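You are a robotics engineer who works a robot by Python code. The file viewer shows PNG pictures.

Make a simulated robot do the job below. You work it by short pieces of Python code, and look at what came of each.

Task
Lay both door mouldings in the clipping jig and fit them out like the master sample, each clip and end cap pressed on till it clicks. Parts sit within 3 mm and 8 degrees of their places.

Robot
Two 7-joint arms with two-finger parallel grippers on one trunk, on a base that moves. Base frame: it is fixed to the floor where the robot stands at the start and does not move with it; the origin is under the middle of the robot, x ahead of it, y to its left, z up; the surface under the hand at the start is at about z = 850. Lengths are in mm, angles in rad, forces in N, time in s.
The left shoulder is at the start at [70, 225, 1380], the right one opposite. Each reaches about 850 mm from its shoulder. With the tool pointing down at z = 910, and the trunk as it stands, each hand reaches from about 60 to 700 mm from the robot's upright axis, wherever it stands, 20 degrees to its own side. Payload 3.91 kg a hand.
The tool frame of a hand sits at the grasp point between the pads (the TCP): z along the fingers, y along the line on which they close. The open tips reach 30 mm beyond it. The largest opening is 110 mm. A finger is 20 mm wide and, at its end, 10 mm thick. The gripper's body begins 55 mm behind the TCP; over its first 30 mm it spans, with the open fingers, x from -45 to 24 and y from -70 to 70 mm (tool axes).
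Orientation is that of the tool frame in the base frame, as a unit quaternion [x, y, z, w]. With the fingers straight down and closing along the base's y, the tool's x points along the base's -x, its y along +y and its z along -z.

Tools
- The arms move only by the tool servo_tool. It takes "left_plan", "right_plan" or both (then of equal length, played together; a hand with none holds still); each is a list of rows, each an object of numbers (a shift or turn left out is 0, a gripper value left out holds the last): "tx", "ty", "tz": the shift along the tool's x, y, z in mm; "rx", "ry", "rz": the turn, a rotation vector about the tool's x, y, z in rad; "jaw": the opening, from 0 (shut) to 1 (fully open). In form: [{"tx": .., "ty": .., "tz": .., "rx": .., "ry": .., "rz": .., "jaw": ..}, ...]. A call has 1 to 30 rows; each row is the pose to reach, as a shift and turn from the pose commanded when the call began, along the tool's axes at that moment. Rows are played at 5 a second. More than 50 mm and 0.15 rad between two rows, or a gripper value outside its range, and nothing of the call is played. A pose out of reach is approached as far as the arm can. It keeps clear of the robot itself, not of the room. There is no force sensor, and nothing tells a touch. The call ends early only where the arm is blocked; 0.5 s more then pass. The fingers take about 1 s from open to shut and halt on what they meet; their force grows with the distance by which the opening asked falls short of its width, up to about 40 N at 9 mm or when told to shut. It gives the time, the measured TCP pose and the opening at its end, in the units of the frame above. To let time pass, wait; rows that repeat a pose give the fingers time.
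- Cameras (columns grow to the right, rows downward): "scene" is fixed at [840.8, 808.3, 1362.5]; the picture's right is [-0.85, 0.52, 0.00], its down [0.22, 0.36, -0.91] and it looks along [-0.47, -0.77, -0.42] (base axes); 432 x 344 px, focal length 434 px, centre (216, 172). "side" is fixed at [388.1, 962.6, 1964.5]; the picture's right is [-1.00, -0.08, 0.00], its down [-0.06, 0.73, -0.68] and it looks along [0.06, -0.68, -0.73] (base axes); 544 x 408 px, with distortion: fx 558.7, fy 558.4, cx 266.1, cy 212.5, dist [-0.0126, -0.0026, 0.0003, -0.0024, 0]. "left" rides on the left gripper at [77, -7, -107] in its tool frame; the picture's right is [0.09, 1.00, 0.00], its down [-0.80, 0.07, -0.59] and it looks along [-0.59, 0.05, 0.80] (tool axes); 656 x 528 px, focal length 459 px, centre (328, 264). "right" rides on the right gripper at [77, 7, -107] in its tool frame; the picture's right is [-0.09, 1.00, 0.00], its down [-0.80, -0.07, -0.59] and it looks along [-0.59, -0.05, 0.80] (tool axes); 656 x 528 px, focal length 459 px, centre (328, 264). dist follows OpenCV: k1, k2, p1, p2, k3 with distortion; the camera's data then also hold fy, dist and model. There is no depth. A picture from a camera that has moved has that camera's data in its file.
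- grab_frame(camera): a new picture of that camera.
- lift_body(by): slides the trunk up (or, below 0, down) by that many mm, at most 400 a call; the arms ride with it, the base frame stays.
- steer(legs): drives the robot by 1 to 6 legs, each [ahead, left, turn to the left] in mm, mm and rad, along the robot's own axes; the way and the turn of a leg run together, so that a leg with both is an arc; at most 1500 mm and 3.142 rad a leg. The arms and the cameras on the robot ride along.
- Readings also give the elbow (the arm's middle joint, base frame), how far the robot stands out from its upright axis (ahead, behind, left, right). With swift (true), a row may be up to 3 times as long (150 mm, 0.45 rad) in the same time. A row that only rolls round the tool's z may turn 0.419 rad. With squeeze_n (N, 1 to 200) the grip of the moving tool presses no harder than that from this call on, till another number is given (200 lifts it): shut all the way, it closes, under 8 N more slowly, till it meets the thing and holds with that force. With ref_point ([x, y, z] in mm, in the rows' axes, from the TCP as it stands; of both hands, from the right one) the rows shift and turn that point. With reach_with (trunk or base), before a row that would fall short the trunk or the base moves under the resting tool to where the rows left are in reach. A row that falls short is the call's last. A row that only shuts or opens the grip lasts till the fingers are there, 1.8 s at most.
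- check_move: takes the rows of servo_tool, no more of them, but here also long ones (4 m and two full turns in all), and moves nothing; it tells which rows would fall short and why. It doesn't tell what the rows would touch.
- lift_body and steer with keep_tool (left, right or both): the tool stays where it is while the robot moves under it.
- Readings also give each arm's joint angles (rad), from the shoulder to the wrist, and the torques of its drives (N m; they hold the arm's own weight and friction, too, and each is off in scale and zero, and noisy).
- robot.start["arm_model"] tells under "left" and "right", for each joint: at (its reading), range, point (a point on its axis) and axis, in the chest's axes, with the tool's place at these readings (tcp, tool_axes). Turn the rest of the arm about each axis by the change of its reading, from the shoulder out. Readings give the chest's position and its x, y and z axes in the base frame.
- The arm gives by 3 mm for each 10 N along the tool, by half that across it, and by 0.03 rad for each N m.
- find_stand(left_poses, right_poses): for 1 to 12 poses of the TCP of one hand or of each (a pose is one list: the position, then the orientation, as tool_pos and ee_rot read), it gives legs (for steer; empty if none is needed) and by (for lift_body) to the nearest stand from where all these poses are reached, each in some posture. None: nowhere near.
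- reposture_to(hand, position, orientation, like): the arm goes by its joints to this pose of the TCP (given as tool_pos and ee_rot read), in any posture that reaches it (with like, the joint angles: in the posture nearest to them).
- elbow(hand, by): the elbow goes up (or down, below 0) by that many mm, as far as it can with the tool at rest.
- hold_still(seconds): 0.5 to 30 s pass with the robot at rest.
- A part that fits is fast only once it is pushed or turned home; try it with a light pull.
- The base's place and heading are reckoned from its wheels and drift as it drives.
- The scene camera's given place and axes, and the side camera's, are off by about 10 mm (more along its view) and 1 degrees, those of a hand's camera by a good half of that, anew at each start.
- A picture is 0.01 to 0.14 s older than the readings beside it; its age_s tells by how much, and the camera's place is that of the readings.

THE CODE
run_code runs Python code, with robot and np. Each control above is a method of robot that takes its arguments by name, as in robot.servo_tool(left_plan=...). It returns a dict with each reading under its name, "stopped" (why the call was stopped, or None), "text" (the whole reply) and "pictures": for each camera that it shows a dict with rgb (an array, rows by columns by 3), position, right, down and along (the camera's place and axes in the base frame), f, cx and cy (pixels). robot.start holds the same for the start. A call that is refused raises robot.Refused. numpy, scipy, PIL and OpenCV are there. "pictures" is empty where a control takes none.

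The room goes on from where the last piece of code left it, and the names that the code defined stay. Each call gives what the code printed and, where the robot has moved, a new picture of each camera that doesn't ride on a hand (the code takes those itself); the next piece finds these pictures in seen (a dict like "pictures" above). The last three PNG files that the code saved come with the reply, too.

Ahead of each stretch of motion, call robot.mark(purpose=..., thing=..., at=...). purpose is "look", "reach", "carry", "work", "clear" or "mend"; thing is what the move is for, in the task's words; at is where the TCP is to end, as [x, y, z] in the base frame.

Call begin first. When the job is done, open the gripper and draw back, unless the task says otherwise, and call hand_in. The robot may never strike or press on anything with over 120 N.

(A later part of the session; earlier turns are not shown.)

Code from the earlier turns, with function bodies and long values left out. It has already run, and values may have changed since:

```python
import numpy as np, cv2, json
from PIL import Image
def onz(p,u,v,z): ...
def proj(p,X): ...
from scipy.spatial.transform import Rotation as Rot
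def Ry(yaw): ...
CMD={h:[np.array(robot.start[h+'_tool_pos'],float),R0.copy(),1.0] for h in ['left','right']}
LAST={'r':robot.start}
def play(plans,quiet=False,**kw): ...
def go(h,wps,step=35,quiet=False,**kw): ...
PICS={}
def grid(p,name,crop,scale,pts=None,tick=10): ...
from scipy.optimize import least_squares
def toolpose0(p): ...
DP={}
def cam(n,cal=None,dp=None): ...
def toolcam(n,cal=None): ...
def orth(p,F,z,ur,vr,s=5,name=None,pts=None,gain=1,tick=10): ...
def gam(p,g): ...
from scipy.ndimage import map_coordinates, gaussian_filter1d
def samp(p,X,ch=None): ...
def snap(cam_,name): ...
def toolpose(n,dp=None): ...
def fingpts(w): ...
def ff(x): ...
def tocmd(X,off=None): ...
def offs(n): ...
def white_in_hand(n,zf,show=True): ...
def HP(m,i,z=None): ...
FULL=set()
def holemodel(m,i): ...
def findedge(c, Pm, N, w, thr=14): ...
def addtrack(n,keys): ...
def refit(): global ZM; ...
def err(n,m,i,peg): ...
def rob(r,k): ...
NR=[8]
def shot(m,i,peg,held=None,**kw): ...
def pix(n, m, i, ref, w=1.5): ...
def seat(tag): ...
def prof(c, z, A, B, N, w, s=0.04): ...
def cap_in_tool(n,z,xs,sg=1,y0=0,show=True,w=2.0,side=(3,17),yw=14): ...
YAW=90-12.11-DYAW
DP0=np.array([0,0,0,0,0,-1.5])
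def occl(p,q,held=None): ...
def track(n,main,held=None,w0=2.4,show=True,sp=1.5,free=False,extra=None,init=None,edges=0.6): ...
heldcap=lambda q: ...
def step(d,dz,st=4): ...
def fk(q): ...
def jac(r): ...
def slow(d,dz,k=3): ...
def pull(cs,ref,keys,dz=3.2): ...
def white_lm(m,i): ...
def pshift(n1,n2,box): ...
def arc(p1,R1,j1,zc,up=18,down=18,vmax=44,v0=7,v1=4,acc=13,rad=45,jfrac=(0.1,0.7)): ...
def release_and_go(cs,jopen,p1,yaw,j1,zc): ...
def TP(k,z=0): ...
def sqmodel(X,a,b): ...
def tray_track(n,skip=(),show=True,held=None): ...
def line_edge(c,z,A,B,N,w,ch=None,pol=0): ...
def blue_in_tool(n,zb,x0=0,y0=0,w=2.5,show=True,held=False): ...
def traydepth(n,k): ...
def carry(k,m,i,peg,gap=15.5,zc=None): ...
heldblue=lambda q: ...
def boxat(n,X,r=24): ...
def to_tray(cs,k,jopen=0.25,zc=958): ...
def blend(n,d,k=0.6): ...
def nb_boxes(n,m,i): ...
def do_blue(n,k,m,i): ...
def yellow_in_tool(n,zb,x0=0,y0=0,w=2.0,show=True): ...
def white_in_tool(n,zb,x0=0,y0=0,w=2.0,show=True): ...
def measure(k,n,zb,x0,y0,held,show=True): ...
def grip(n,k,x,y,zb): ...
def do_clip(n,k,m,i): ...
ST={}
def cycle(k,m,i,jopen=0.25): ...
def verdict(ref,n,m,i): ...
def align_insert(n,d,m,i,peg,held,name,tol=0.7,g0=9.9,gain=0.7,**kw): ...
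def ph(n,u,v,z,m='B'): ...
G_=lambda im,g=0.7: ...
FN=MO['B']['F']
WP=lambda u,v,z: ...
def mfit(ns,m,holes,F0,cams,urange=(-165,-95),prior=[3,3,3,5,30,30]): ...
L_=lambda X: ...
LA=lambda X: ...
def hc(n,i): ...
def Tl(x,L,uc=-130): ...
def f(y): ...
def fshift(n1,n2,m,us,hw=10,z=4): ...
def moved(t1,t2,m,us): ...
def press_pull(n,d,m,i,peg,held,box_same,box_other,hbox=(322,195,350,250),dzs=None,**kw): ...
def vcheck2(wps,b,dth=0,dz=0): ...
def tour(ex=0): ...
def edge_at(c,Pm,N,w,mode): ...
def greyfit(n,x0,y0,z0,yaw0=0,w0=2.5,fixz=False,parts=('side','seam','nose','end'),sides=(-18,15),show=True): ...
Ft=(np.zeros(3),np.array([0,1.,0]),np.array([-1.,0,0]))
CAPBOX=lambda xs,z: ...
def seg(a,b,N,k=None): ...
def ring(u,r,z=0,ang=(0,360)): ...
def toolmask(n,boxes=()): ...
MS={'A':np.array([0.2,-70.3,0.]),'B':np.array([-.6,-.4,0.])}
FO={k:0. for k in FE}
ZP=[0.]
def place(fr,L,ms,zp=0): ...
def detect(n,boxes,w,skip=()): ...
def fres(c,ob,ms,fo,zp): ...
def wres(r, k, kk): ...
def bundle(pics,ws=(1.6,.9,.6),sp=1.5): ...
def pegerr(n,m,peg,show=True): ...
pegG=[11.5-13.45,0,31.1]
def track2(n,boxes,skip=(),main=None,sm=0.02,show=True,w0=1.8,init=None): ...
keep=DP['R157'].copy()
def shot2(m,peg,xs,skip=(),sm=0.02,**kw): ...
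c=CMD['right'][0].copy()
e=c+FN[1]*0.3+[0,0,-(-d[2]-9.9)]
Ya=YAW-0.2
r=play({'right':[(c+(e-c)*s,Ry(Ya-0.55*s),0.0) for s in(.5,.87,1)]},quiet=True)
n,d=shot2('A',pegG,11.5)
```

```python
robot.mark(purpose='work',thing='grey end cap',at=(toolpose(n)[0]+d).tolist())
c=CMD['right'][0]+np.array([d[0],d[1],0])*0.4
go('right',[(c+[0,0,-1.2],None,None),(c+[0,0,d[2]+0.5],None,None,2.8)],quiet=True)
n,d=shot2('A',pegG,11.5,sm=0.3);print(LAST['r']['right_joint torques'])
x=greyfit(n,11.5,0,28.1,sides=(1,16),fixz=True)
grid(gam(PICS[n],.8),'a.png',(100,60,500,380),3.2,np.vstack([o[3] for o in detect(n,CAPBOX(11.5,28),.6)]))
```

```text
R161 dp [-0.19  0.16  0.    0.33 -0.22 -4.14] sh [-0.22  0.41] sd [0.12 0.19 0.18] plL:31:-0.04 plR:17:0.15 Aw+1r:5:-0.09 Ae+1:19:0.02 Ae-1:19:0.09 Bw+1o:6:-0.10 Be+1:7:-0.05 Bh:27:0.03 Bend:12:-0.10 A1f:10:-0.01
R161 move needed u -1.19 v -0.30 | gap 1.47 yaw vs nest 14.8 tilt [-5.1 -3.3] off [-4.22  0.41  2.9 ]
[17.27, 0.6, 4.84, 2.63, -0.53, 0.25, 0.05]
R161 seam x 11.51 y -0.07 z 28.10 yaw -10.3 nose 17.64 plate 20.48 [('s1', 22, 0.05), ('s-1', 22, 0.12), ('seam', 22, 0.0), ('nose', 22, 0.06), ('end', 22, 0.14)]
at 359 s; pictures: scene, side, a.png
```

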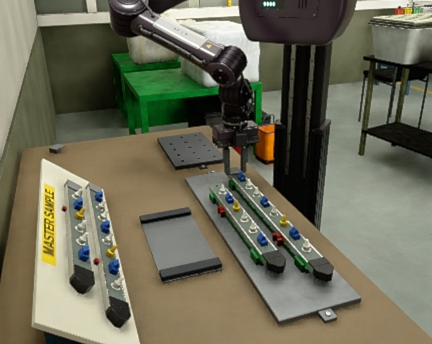

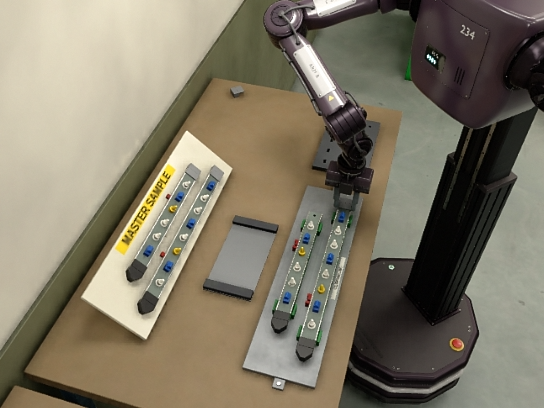

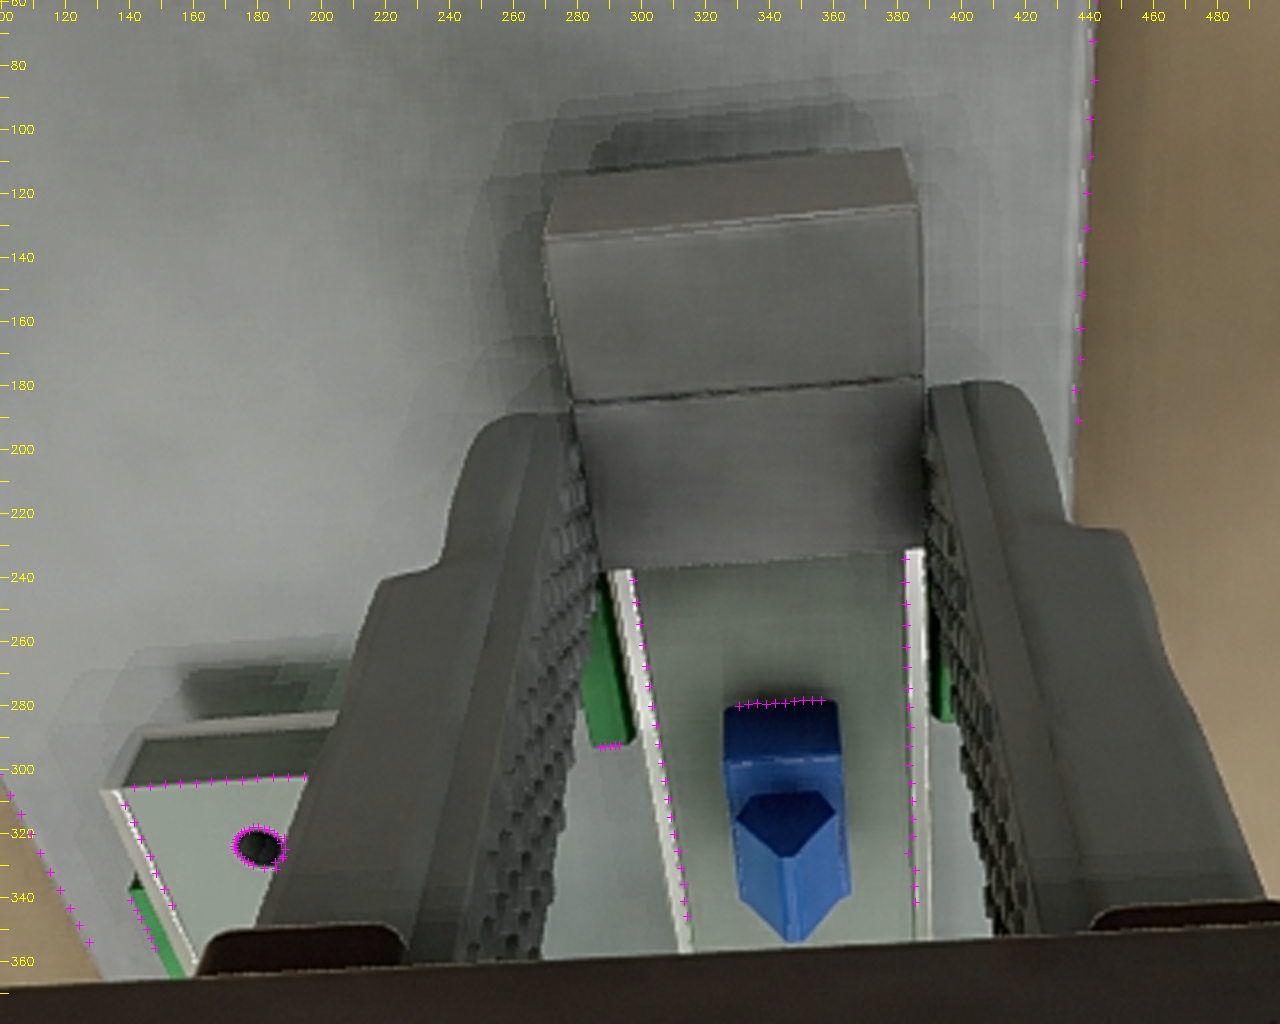

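```python
def cap_press_pull(n,d,m,peg,xs,box_same,box_other,dzs=(4.2,5.5),skip=()):
    c=CMD['right'][0].copy();oz=offs(n)[0][2];gap=-d[2]
    zs=c[2]+oz-min(max(gap,0),1.5)
    go('right',[(np.r_[c[:2],zs-2.4-7.8],None,None,2.8)],quiet=True)
    n,d=shot2(m,peg,xs,sm=0.3,skip=skip);print('pressed: torque1',LAST['r']['right_joint torques'][0]);ref=n
    print('cap in hand while pressed',pshift('R%d'%(NR[0]-1),n,(265,110,392,195)))
    zs=CMD['right'][0][2]+offs(n)[0][2];cs=np.r_[c[:2],zs-2.4]
    for dz in dzs:
        n=pull(cs,ref,[],dz=dz)
        a,b,h=pshift(ref,n,box_same),pshift(ref,n,box_other),pshift(ref,n,(280,165,388,195))
        fast=abs(a[1]-h[1])<0.8 and abs(a[0]-h[0])<1.2 and np.linalg.norm(b)>1.8
        print('pull shifts px: same moulding',a,'other',b,'part in hand',h,'FAST' if fast else 'UNSURE')
        if np.linalg.norm(b)>1.8: break
    return cs,ref,n,fast
cs,ref,n,fast=cap_press_pull(n,d,'A',pegG,11.5,(318,272,372,335),(150,292,192,336));FULL.add(('A',0));ST.update(cs=cs,ref=ref,n=n)
Image.fromarray(np.hstack([grid(PICS[x_],None,(100,80,480,370),2) for x_ in(ref,n)])).save('b.png')
```

```text
R162 dp [ 0.24 -0.23 -0.03  0.41  0.1  -5.54] sh [-0.1   0.08] sd [0.11 0.19 0.17] plL:31:-0.04 plR:17:0.11 Aw+1r:5:-0.12 Ae+1:19:0.09 Ae-1:19:0.09 Bw+1o:5:-0.17 Be+1:8:0.06 Bh:29:0.03 Bend:12:-0.19 A1f:10:0.02
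R162 move needed u -1.72 v -0.13 | gap -0.50 yaw vs nest 16.6 tilt [-2.6  0.8] off [-4.36  0.79  9.7 ]
pressed: torque1 8.01
cap in hand while pressed [0.05 0.14]
pull: rise by readings 3.9 torque1 17.37 w 34.9
pull shifts px: same moulding [-0.08 -0.08] other [ 1.7  -4.24] part in hand [0.72 0.04] FAST
at 361 s; pictures: scene, side, b.png
```

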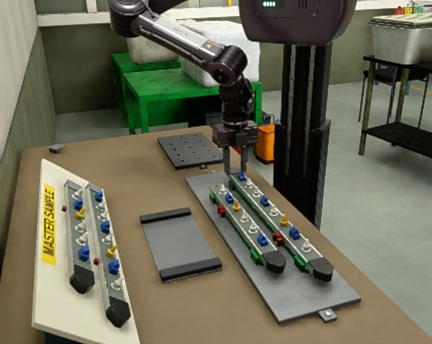

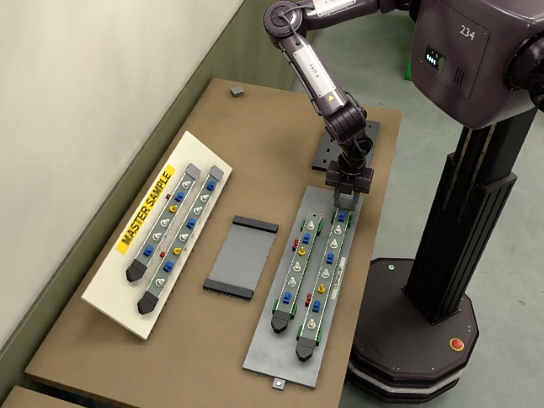

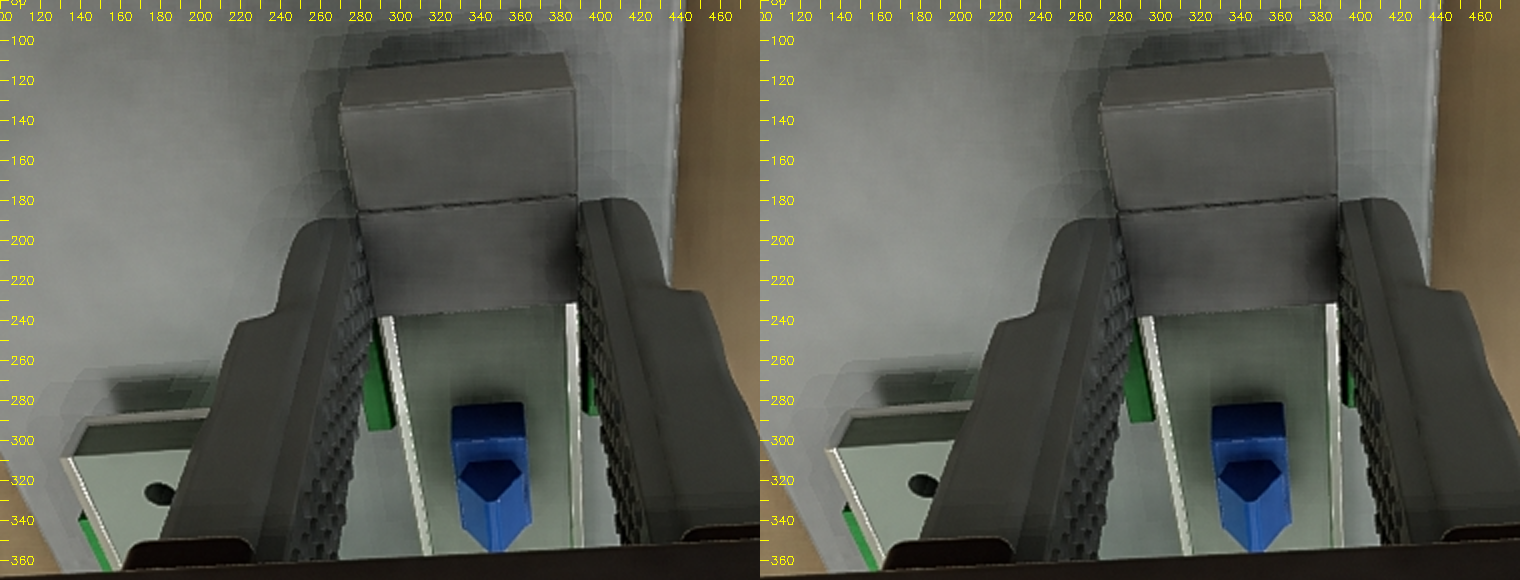

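```python
cs=ST['cs']
robot.mark(purpose='clear',thing='grey end cap',at=(cs+[0,0,30]).tolist())
go('right',[(cs+[0,0,-1.5],None,None,3),(cs+[0,0,-1.5],None,0.43)],quiet=True)
G2=np.array([595.8,-603,894.4]);Y2=208.3
robot.mark(purpose='reach',thing='grey end cap',at=G2.tolist())
b=arc(tocmd(G2+[0,0,27],np.array([-4,0.5,1.0])),Y2,0.47,955,up=20,down=10);print(len(b))
r=play({'right':b},quiet=True)
NR[0]+=1;n='R%d'%NR[0];snap('right',n);print(n,r['stopped'],r['t'],r['right_joint angles'],offs(n),toolpose(n)[0])
grid(gam(PICS[n],.9),'a.png',(100,0,656,380),2.2,proj(cam(n),np.array([[613.2,-613.8,867],[596.7,-582.3,867]])))
tag=str(NR[0]);seat(tag);print('B',moved('152',tag,'B',(-35,130)),'A',moved('152',tag,'A',(-135,30)),moved('152',tag,'A',(30,190)))
```

```text
24
R164 None 369.0 [1.243, 1.426, -2.072, 0.942, -0.833, 0.403, -1.808] (array([-5.52,  0.51,  2.04]), array([ 0.14,  5.46, -3.28])) [ 594.28 -602.99  922.44]
A {}
B {0: [-0.4, 1.5, 0.1]}
B (array([ 0.12, -0.  ,  0.14]), array([-0.01, -0.03])) A (array([-0.54,  0.12,  0.13]), array([-0.67,  0.09])) (array([-0.59,  0.28,  0.12]), array([-0.69,  0.25]))
at 369 s; pictures: scene, side, a.png
```

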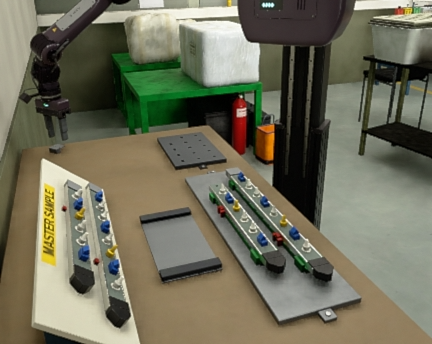

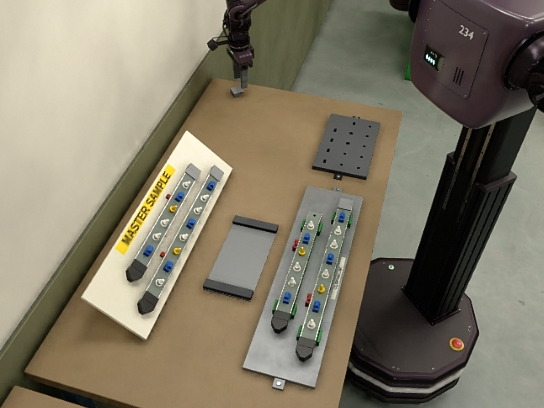

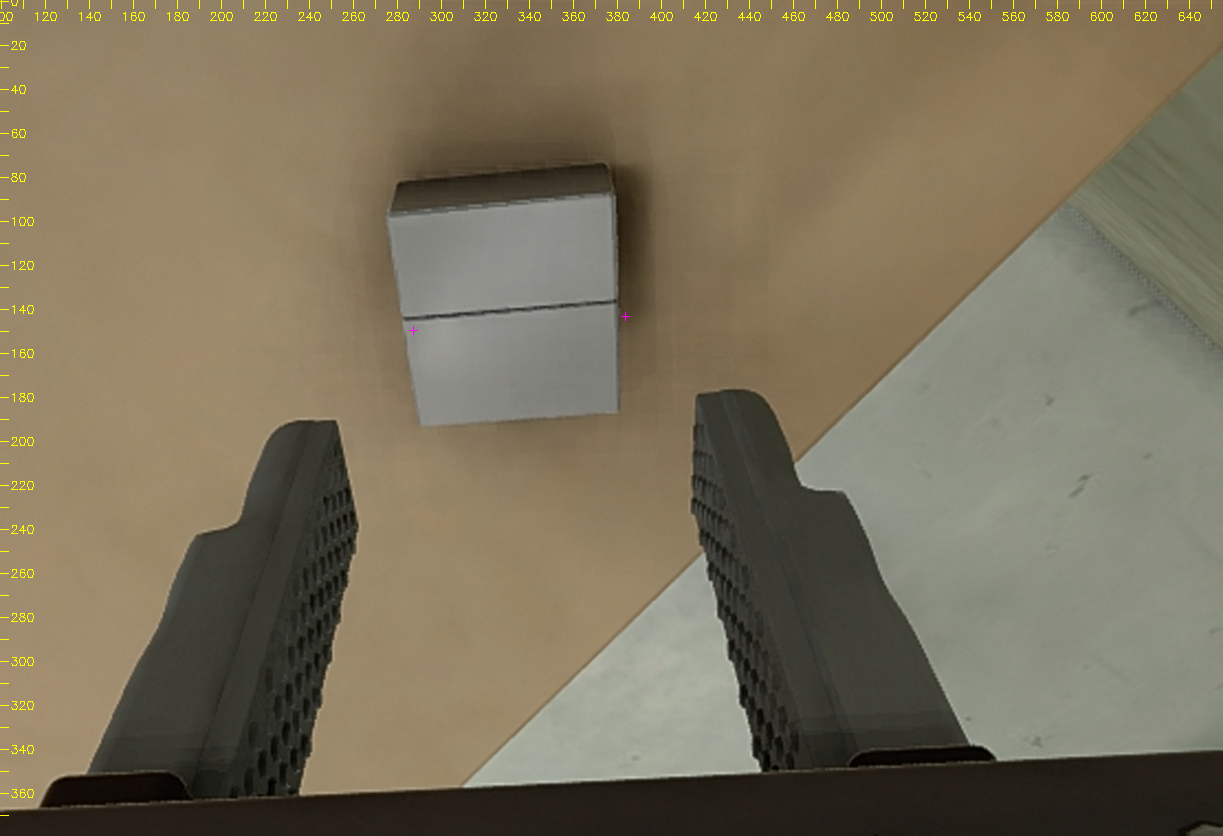

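```python
x=greyfit('R164',14.5,-0.7,56,yaw0=-15);t,R=toolpose('R164');print('top',t+R@x[:3])
assert abs(x[4]-17.7)<.8 and abs(x[5]-20.5)<.8
dd=R@np.array([x[0]-10.9,x[1],22.]);Y2=208.3-np.degrees(x[3]/1000);print(dd,Y2)
c=CMD['right'][0].copy();g=c+np.array([dd[0],dd[1],-21.0])
r=go('right',[(c*.45+g*.55,Y2,0.44,50),(c*.12+g*.88,None,0.43,50),(g,None,0.43,50)],quiet=True)
NR[0]+=1;n='R%d'%NR[0];snap('right',n);print(n,r['stopped'],offs(n),toolpose(n)[0],PICS[n]['w'])
x=greyfit(n,10.9,0,34.5);t,R=toolpose(n);print('top z',(t+R@x[:3]))
orth(toolcam(n),Ft,x[2],(-28,28),(-36,18),12,'a.png',pts=[(x[1]+a,-x[0]+b) for a in(18,-18) for b in(-x[4],0,x[5])],gain=1.3)
```

```text
R164 seam x 14.06 y -0.50 z 56.18 yaw -4.1 nose 17.67 plate 20.33 [('s1', 22, 0.27), ('s-1', 22, 0.1), ('seam', 22, 0.05), ('nose', 22, 0.07), ('end', 22, 0.05)]
top [ 606.11 -595.87  866.2 ]
[  2.42   1.94 -22.01] 208.5334849062693
R165 None (array([-6.04,  0.07,  1.38]), array([0.41, 7.96, 1.5 ])) [ 596.18 -601.49  900.78] 46.7
R165 seam x 10.34 y -0.03 z 37.79 yaw 2.2 nose 18.01 plate 20.52 [('s1', 22, 0.1), ('s-1', 22, 0.21), ('seam', 22, 0.04), ('nose', 22, 0.05), ('end', 22, 0.11)]
top z [ 604.92 -596.46  862.92]
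at 370 s; pictures: scene, side, a.png
```

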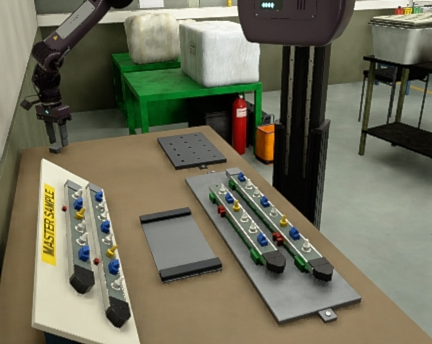

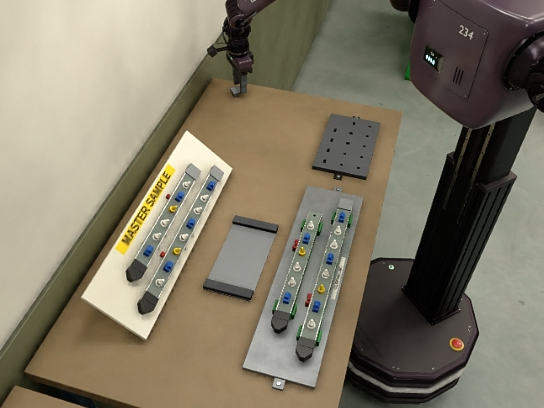

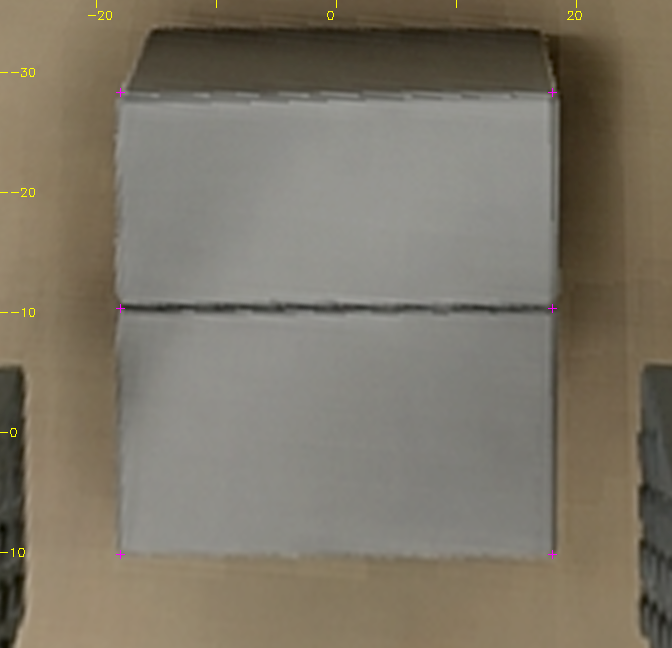

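```python
import matplotlib
def profs(n,xs,y0,z):
    c=toolcam(n);out=[]
    s=np.arange(-24,26,.05);P_=np.stack([np.stack([xs+s,0*s+y0+yy,0*s+z],-1) for yy in np.linspace(-12,12,25)]);out.append((s,samp(c,P_)[0].mean(0)))
    s=np.arange(-21,21,.05)
    for xr in((3,14),(-17,-8)):
        P_=np.stack([np.stack([0*s+xs+xx,y0+s,0*s+z],-1) for xx in np.linspace(*xr,20)]);out.append((s,samp(c,P_)[0].mean(0)))
    return out
for n,xs,y0,z in(('R155',10.4,-.56,34.53),('R165',11.8,.1,34.53),('R154',9.8,-2.34,57.18),('R164',13.7,-.55,57.18)):
    pr=profs(n,xs,y0,z);s,v=pr[0];chrom=v[:,0]-v[:,2];L=v.mean(1)
    def pk(s,g,a,b): k=(s>a)&(s<b);return s[k][g[k].argmax()]
    gd=lambda v:gaussian_filter1d(v,3,order=1)
    e=[pk(s,-gd(chrom),-22.5,-18.5),pk(s,-gaussian_filter1d(L,3),-2,2),pk(s,-gd(L),16,19.5)]
    ws=[]
    for s2,v2 in pr[1:]:
        ch=(v2[:,0]-v2[:,2])/v2.mean(1);ws.append(pk(s2,gd(ch),16,20)-pk(s2,-gd(ch),-20,-16))
    print(n,np.round(e,2),'length %.2f'%(e[2]-e[0]),'widths',np.round(ws,2))
```

```text
Traceback (most recent call last):
  File "code161", line 1, in <module>
    import matplotlib
ModuleNotFoundError: No module named 'matplotlib'
at 370 s; pictures: none, as the robot has not moved
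```

```python
def profs(n,xs,y0,z):
    c=toolcam(n);out=[]
    s=np.arange(-24,26,.05);P_=np.stack([np.stack([xs+s,0*s+y0+yy,0*s+z],-1) for yy in np.linspace(-12,12,25)]);out.append((s,samp(c,P_)[0].mean(0)))
    s=np.arange(-21,21,.05)
    for xr in((3,14),(-17,-8)):
        P_=np.stack([np.stack([0*s+xs+xx,y0+s,0*s+z],-1) for xx in np.linspace(*xr,20)]);out.append((s,samp(c,P_)[0].mean(0)))
    return out
def pk(s,g,a,b): k=(s>a)&(s<b);return s[k][g[k].argmax()]
gd=lambda v:gaussian_filter1d(v,3,order=1)
def outline(n,xs,y0,z):
    pr=profs(n,xs,y0,z);s,v=pr[0];chrom=v[:,0]-v[:,2];L=v.mean(1)
    e=[pk(s,-gd(chrom),-22.5,-18.5),pk(s,-gaussian_filter1d(L,3),-2,2),pk(s,-gd(L),16,19.5)]
    ws=[]
    for s2,v2 in pr[1:]:
        ch=(v2[:,0]-v2[:,2])/v2.mean(1);ws.append(pk(s2,gd(ch),16,20)-pk(s2,-gd(ch),-20,-16))
    print(n,np.round(e,2),'length %.2f'%(e[2]-e[0]),'widths',np.round(ws,2))
for a in(('R155',10.4,-.56,34.53),('R165',11.8,.1,34.53),('R154',9.8,-2.34,57.18),('R164',13.7,-.55,57.18),('R156',11.5,0,28.1)): outline(*a)
```

```text
R155 [-20.4    0.05  17.65] length 38.05 widths [36.4 35.5]
R165 [-20.15   0.1   17.7 ] length 37.85 widths [36.25 35.5 ]
R154 [-20.7   0.   17.8] length 38.50 widths [36.75 36.3 ]
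R164 [-20.6   -0.05  17.75] length 38.35 widths [36.85 36.4 ]
R156 [-20.5   -0.1   17.65] length 38.15 widths [36.45 35.05]
at 370 s; pictures: none, as the robot has not moved
```

```python
t,R=toolpose('R165');dd=R@np.array([0.9,0.1,6.6])
c=CMD['right'][0].copy();g=c+np.array([dd[0]*.8,dd[1]*.8,-6.7])
r=go('right',[(c*.4+g*.6,None,0.41,50),(g,None,0.40,50),(g,None,0.0)],quiet=True)
NR[0]+=1;n='R%d'%NR[0];snap('right',n);print(n,r['stopped'],offs(n),toolpose(n)[0],PICS[n]['w'])
x=greyfit(n,11,0,28,sides=(1,16));x=greyfit(n,x[0],0,28.1,sides=(1,16),fixz=True);outline(n,x[0],x[1],28.1)
Image.fromarray(np.hstack([grid(gam(PICS[k_],.8),None,(240,90,430,260),4) for k_ in('R156',n)])).save('b.png')
```

```text
R166 None (array([-5.84,  0.52,  1.61]), array([-5.06,  6.38,  0.86])) [ 597.   -600.75  894.31] 34.9
R166 seam x 10.49 y 0.13 z 26.75 yaw 9.3 nose 17.60 plate 20.09 [('s1', 22, 0.04), ('s-1', 22, 0.07), ('seam', 22, 0.05), ('nose', 22, 0.06), ('end', 22, 0.07)]
R166 seam x 9.80 y 0.20 z 28.10 yaw 7.1 nose 17.78 plate 20.30 [('s1', 22, 0.08), ('s-1', 22, 0.32), ('seam', 22, 0.05), ('nose', 22, 0.04), ('end', 22, 0.09)]
R166 [-20.4   0.   17.8] length 38.20 widths [36.65 37.25]
at 372 s; pictures: scene, side, b.png
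```

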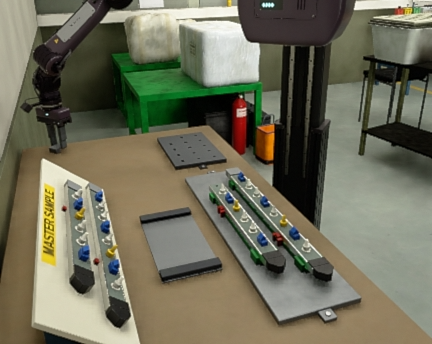

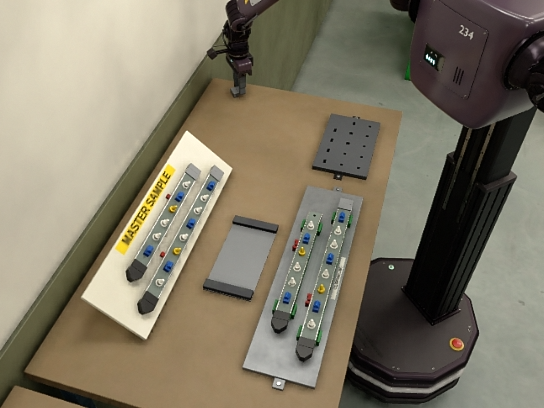

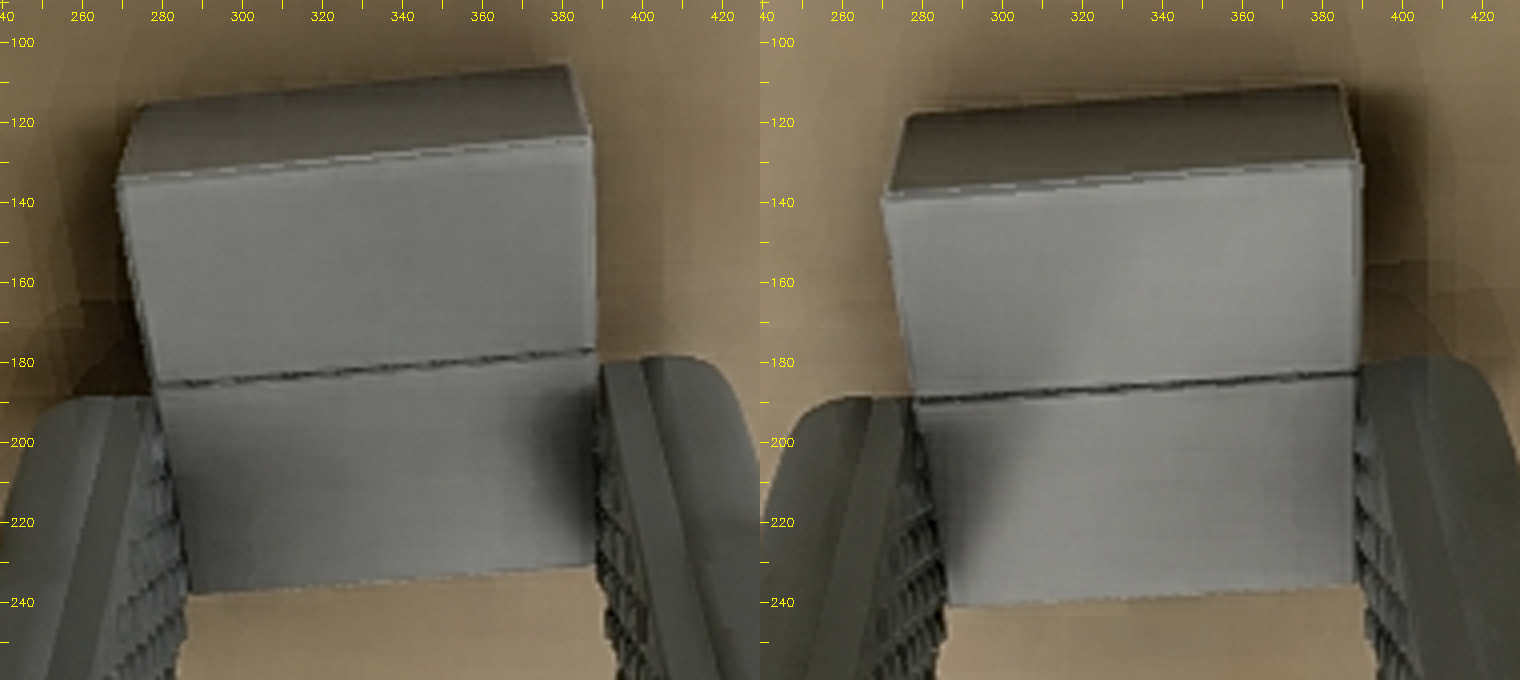

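```python
xs2=10.0;pegH=[xs2-13.45,0.15,30.7];m='B'
MS['A']=np.array([-0.61-0.6,-70.12+0.15,0.])
Xt=place('B',[[-158,0,pegH[2]]],MS)[0]+FN[1]*(pegH[0]-0.3)
robot.mark(purpose='carry',thing='grey end cap',at=Xt.tolist())
Yb=YAW-0.75+np.degrees((13.7+7.5)/1000)
g=tocmd(Xt+[0,0,20.5],np.array([-5.0,0.3,2.6]));b=arc(g,Yb,None,952,up=20,down=6,v0=3,v1=3);print(len(b),Yb)
r=play({'right':b},quiet=True);print('carried',r['stopped'],'t',r['t'],'w',r['right_grip_width'],r['right_joint angles'])
NR[0]+=1;n='R%d'%NR[0];snap('right',n)
SK=('Ah','Aend','Ae','A1f','A2r')
track2(n,CAPBOX(xs2,27.7),SK,init=DP0,w0=2.4);d=pegerr(n,'B',pegH)
x=greyfit(n,xs2,0,27.7,sides=(1,16),fixz=True)
grid(gam(PICS[n],.8),'a.png',(60,0,656,380),2.3,np.vstack([o[3] for o in detect(n,CAPBOX(xs2,27.7),.6,SK)]))
```

```text
24 78.1154809948616
carried None t 377.2 w 34.9 [1.262, 0.492, -1.815, 1.782, -1.239, -0.347, 2.044]
R167 dp [-0.68 -0.29  1.16 -0.32  0.88 -2.58] sh [0. 0.] sd [0.09 0.1  0.12] plL:21:-0.02 plR:22:-0.02 Aw+1o:14:-0.09 Aw+1r:5:-0.03 Aw+1f:5:0.08 Aw-1o:14:-0.16 Aw-1r:4:0.15 Aw-1f:4:0.20 Bw+1r:5:-0.01 Be+1:21:-0.03 Be-1:21:-0.01 B1r:15:-0.06
R167 move needed u 0.46 v 1.13 | gap 19.98 yaw vs nest 0.2 tilt [-1.2 -0.4] off [-5.97  0.39  2.08]
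R167 seam x 10.20 y 0.20 z 27.70 yaw -1.7 nose 17.26 plate 20.53 [('s1', 22, 0.0), ('s-1', 22, 0.04), ('seam', 22, 0.08), ('nose', 22, 0.36), ('end', 22, 0.11)]
at 377 s; pictures: scene, side, a.png
```

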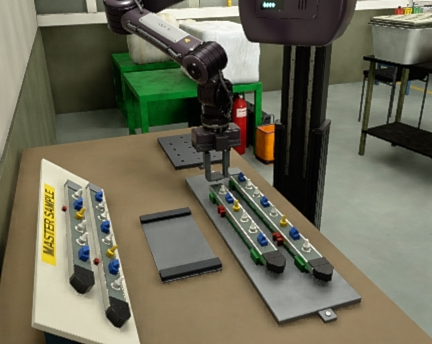

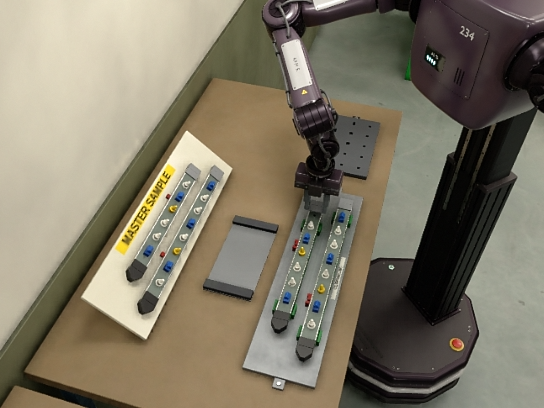

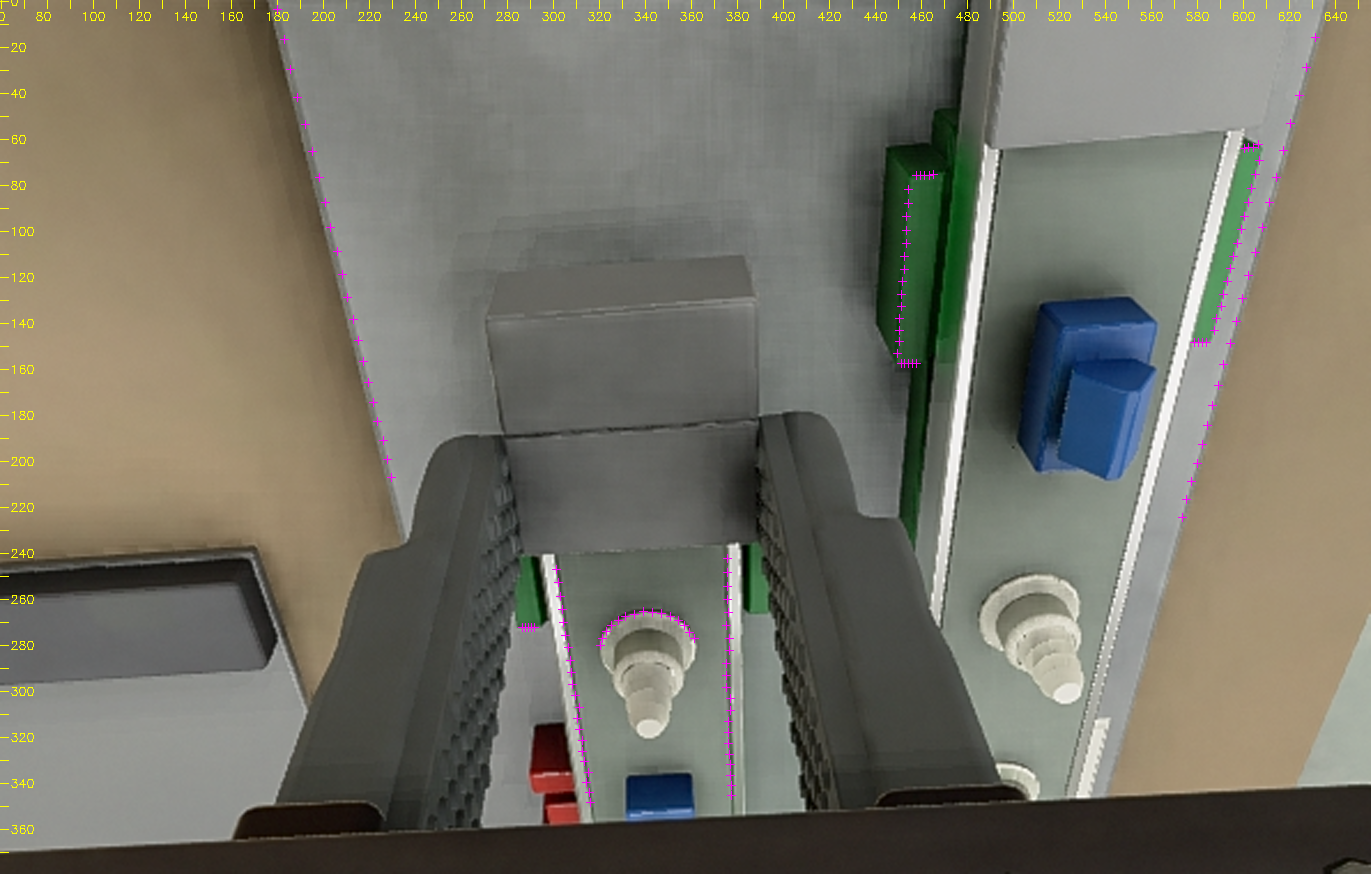

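```python
c=cam('R167')
def uedge(c,u,v0,hv,z,w=2.0):
    Pm=np.array([WP(u,v0+v,z) for v in np.linspace(-hv,hv,15)]);s=edge_at(c,Pm,np.tile(FN[1],(15,1)),w,'g');return u+np.nanmedian(s)
up_,uc_=uedge(c,-202,-70,12,3.0),uedge(c,-177.5,-70,5,0)
uh=uc_+(176.1+FO['A1f'])-208;print('plate end',up_,'clip front',uc_,'hole',uh,'plate end - hole',up_-uh)
c=toolcam('R162');
for zt in(27.2,27.6,28.1):
    Pm=np.c_[np.full(15,-8.9),np.linspace(-12,12,15),np.full(15,zt)];a=-8.9+np.nanmedian(edge_at(c,Pm,np.tile([1.,0,0],(15,1)),1.5,'g'))
    Pm=np.c_[np.full(15,-32.),np.linspace(-4,4,15),np.full(15,zt+3)];b=-32+np.nanmedian(edge_at(c,Pm,np.tile([1.,0,0],(15,1)),3,'g'))
    print(zt,'plate end',a,'clip front',b,'plate end - hole',(208-176.1-FO['A1f'])-(a-b))
```

```text
plate end -201.35999999999999 clip front -177.9 hole -209.47012418193154 plate end - hole 8.110124181931553
27.2 plate end -8.439999999999998 clip front -31.519999999999996 plate end - hole 8.490124181931545
27.6 plate end -8.719999999999999 clip front -31.879999999999995 plate end - hole 8.410124181931547
28.1 plate end -9.0 clip front -32.28 plate end - hole 8.290124181931542
at 377 s; pictures: none, as the robot has not moved
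```

```python
xs2=10.2;pegH=[xs2-12.35,0.2,30.7];d=pegerr('R167','B',pegH)
e=d-FN[1]*0.8
slow(e*0.8,-(-d[2]-10.1),4)
n,d=shot2('B',pegH,xs2,skip=SK);print(LAST['r']['right_joint torques'])
x=greyfit(n,xs2,0,27.7,sides=(1,16),fixz=True)
```

```text
R167 move needed u 1.76 v 1.18 | gap 19.98 yaw vs nest 0.2 tilt [-1.2 -0.4] off [-5.97  0.39  2.08]
R168 dp [ 0.21 -1.48  0.4  -0.48  0.66 -4.15] sh [ 0. -0.] sd [0.09 0.1  0.11] plL:20:-0.00 plR:21:0.02 Aw+1o:14:-0.07 Aw+1r:5:-0.01 Aw+1f:5:0.03 Aw-1o:14:-0.14 Aw-1r:3:0.11 Aw-1f:3:0.35 Bw+1r:5:-0.02 Be+1:20:0.00 Be-1:20:-0.09 B1r:15:-0.05
R168 move needed u 1.93 v -1.06 | gap 10.98 yaw vs nest -0.2 tilt [-1. -1.] off [-4.88 -0.82  2.96]
[20.48, 0.01, 6.54, 2.04, -0.05, -0.08, 0.01]
R168 seam x 10.19 y 0.17 z 27.70 yaw -1.1 nose 17.28 plate 20.50 [('s1', 22, 0.04), ('s-1', 22, 0.06), ('seam', 22, 0.08), ('nose', 22, 0.38), ('end', 22, 0.15)]
at 378 s; pictures: scene, side
```

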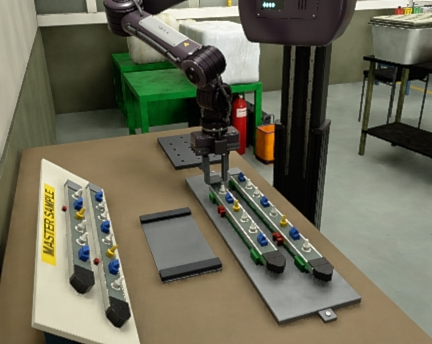

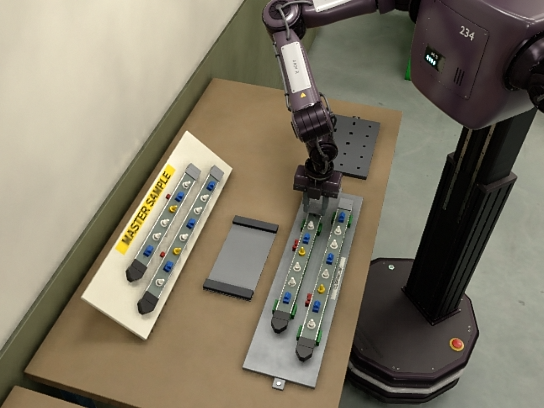

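```python
ok=False
for k_ in range(3):
    slow(d*0.62,-max(-d[2]-10.0,0),2)
    n,d=shot2('B',pegH,xs2,skip=SK,sm=0.1,show=False)
    if np.hypot(d[0],d[1])<0.7+0.1*k_: ok=True;break
if ok:
    robot.mark(purpose='work',thing='grey end cap',at=(toolpose(n)[0]+d).tolist())
    c=CMD['right'][0]+np.array([d[0],d[1],0])*0.6
    go('right',[(c+[0,0,-1.2],None,None),(c+[0,0,d[2]+0.5],None,None,2.8)],quiet=True)
    n,d=shot2('B',pegH,xs2,skip=SK,sm=0.3);print(LAST['r']['right_joint torques'])
    x=greyfit(n,xs2,0,27.7,sides=(1,16),fixz=True)
grid(gam(PICS[n],.8),'a.png',(160,0,656,380),2.6)
```

```text
R169 move needed u 0.08 v -1.29 | gap 9.05 yaw vs nest -0.2 tilt [-0.7 -0.9] off [-3.9  -0.33  2.01]
R170 move needed u -0.12 v 0.37 | gap 9.32 yaw vs nest -1.1 tilt [-0.2 -0.3] off [-4.7   0.06  2.28]
R171 dp [-0.13 -1.17  0.35  0.09  0.74 -3.49] sh [ 0.07 -0.13] sd [0.09 0.12 0.13] plL:20:0.05 plR:18:0.03 Aw+1o:14:-0.16 Aw+1r:5:-0.00 Aw+1f:5:-0.07 Aw-1o:14:-0.18 Aw-1r:3:-0.02 Aw-1f:3:0.31 Bw+1r:5:0.01 Be+1:19:-0.14 Be-1:19:-0.31 B1r:15:0.02
R171 move needed u 0.18 v 0.24 | gap 1.61 yaw vs nest -0.0 tilt [2.5 2.3] off [-5.05 -0.11  3.39]
[17.79, 0.09, 5.44, 1.93, -0.1, 0.18, 0.0]
R171 seam x 10.21 y 0.17 z 27.70 yaw 1.4 nose 17.64 plate 20.53 [('s1', 22, 0.06), ('s-1', 22, 0.38), ('seam', 22, 0.06), ('nose', 22, 0.04), ('end', 22, 0.12)]
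at 381 s; pictures: scene, side, a.png
```

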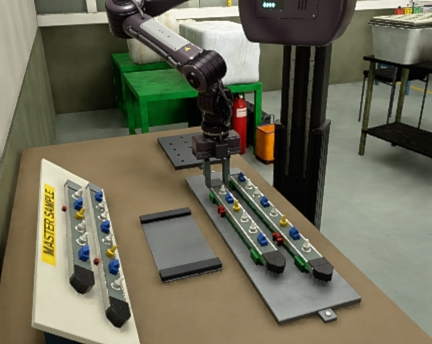

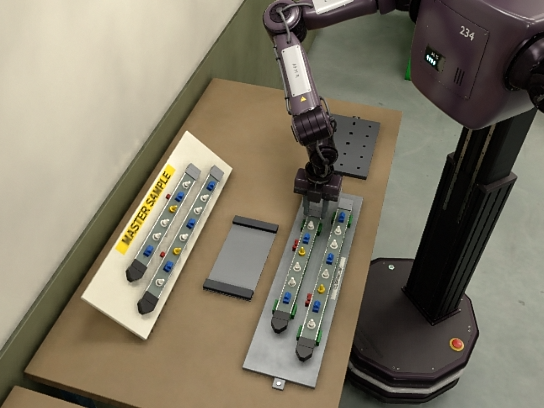

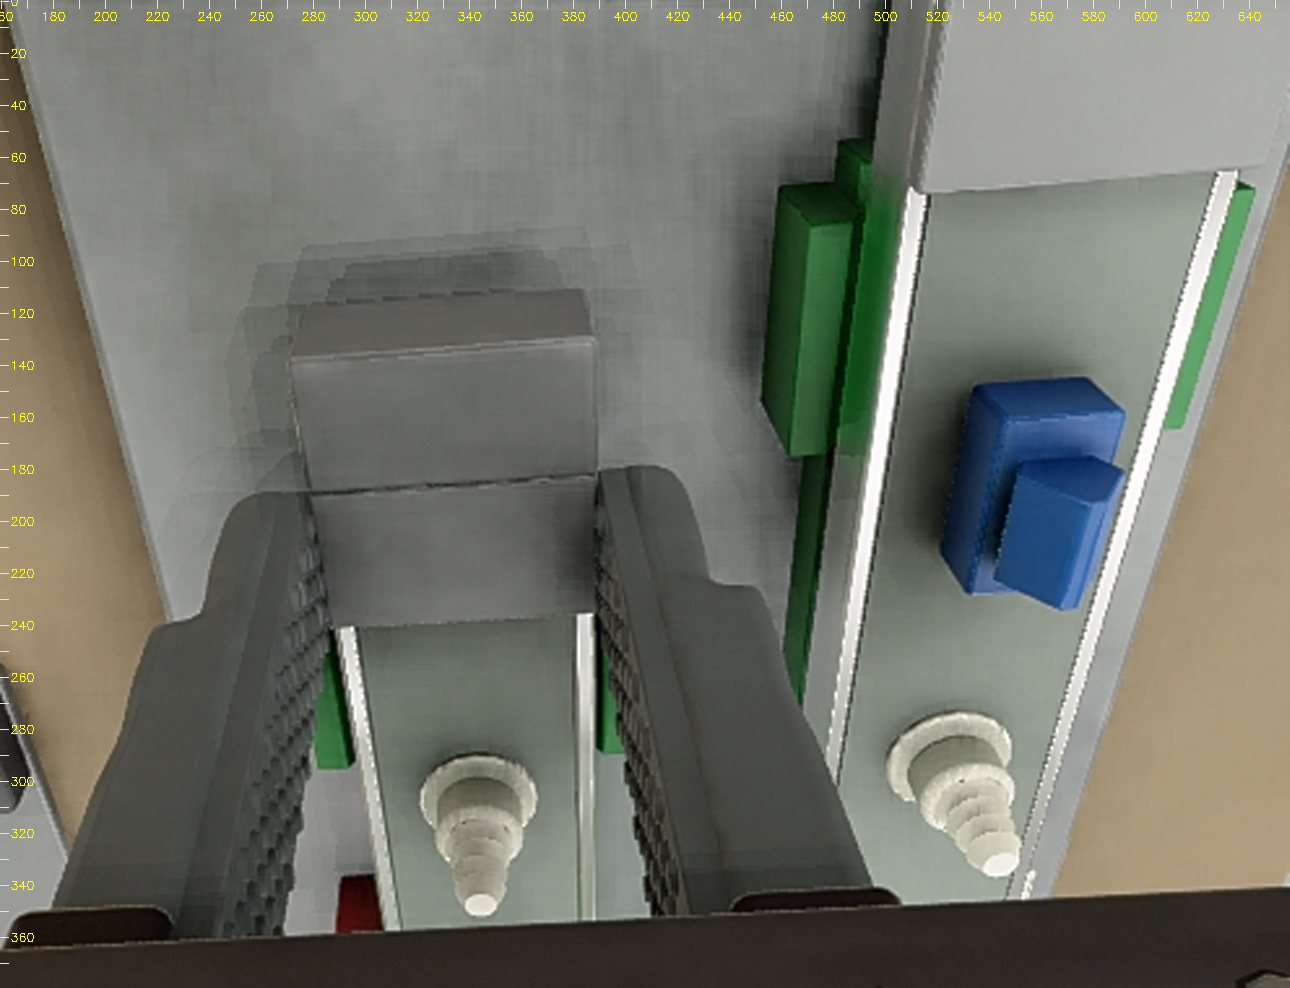

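```python
cs,ref,n,fast=cap_press_pull(n,d,'B',pegH,xs2,(318,285,372,340),(518,140,598,238),dzs=(3.5,4.8),skip=SK);FULL.add(('B',0));ST.update(cs=cs,ref=ref,n=n)
Image.fromarray(np.hstack([grid(PICS[x_],None,(240,40,640,370),1.9) for x_ in(ref,n)])).save('b.png')
```

```text
R172 dp [-0.75 -1.08 -0.13  0.66 -0.77  1.03] sh [-0.11 -0.2 ] sd [0.1  0.15 0.17] plL:19:0.74 plR:17:0.13 Aw+1o:14:-0.16 Aw+1r:5:0.06 Aw+1f:5:-0.12 Aw-1o:14:-0.09 Aw-1r:3:0.05 Aw-1f:3:0.30 Bw+1r:5:-0.11 Be+1:18:0.03 Be-1:18:0.04 B1r:15:0.02
R172 move needed u -0.55 v 0.01 | gap -0.26 yaw vs nest -4.0 tilt [1.4 0.8] off [-4.83  0.5   9.83]
pressed: torque1 12.07
cap in hand while pressed [-0.05 -0.  ]
pull: rise by readings 2.2 torque1 21.74 w 34.8
pull shifts px: same moulding [0.24 0.38] other [ 1.1  -3.61] part in hand [0.66 0.05] FAST
at 382 s; pictures: scene, side, b.png
```

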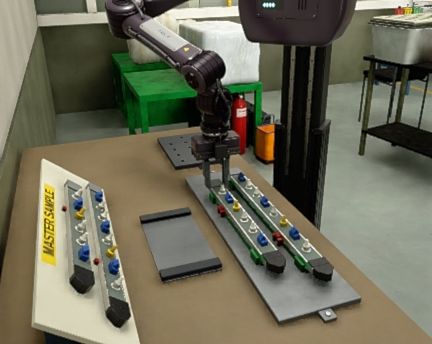

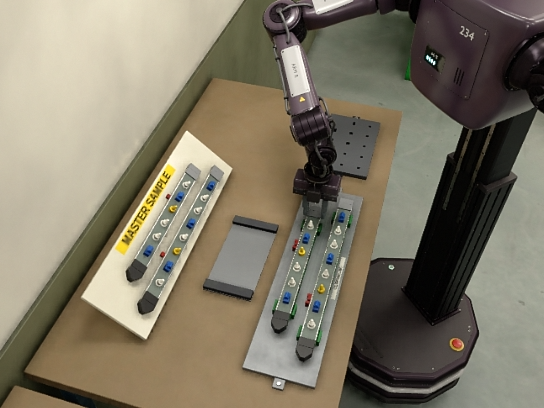

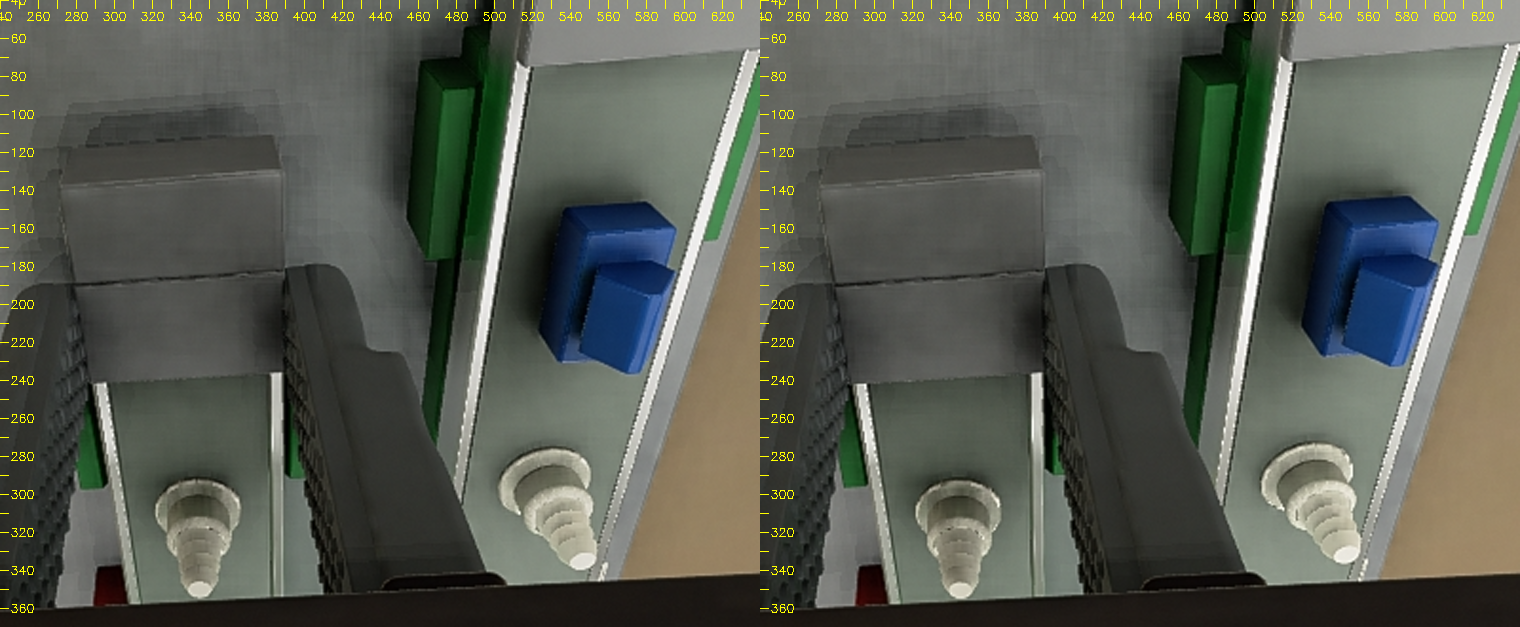

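```python
def rel(n1,n2,pts,hw=13):
    """camera motion between two pictures from patches on things that stayed"""
    c=cam(n1);obs=[]
    for X in pts:
        q=proj(c,X).round().astype(int);bx=(max(q[0]-hw,0),max(q[1]-hw,0),min(q[0]+hw,655),q[1]+hw);obs.append(proj(c,X)+pshift(n1,n2,bx))
    obs=np.array(obs);P_=np.array(pts)
    Rd=toolpose0(PICS[n2])[1]@toolpose0(PICS[n1])[1].T;r0=Rot.from_matrix(Rd).as_rotvec()*1000
    f=lambda d:np.r_[((proj(cam(n1,None,DP[n1]+d),P_)-obs)/.15).ravel(),(d[3:]-r0)/[1.7,1.7,3.5]]
    o=least_squares(f,np.zeros(6),loss='soft_l1');print(n1,n2,'moved u %.2f v %.2f z %.2f'%(o.x[:3]@FN[1],o.x[:3]@FN[2],o.x[2]),'sd z %.2f'%np.sqrt(np.linalg.inv(o.jac.T@o.jac)[2,2]),o.x[3:],np.abs(o.fun).max().round(1))
Ap=lambda u,v,z:place('A',[[u,v,z]],MS)[0]
rel('R172','R173',[WP(-196,-44.5,-7.5),WP(-166,-44.5,-7.5),Ap(-176,0,4),Ap(-157,0,16),Ap(-118,0,3),Ap(-118,0,22),Ap(-200,17,2),WP(-166,-95,-7.5),onz(cam('R172'),120,262,865),onz(cam('R172'),160,258,860)])
print(pshift('R172','R173',(278,282,304,304)),pshift('R172','R173',(287,328,312,350)))
Image.fromarray(np.hstack([grid(PICS[x_],None,(0,200,420,370),1.8) for x_ in('R172','R173')])).save('b.png')
```

```text
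R172 R173 moved u 0.55 v 1.04 z 0.59 sd z 0.12 [-3.18  9.64 -0.27] 18.4
[ 0.06 -0.49] [ 0.26 -0.07]
at 382 s; pictures: b.png
```

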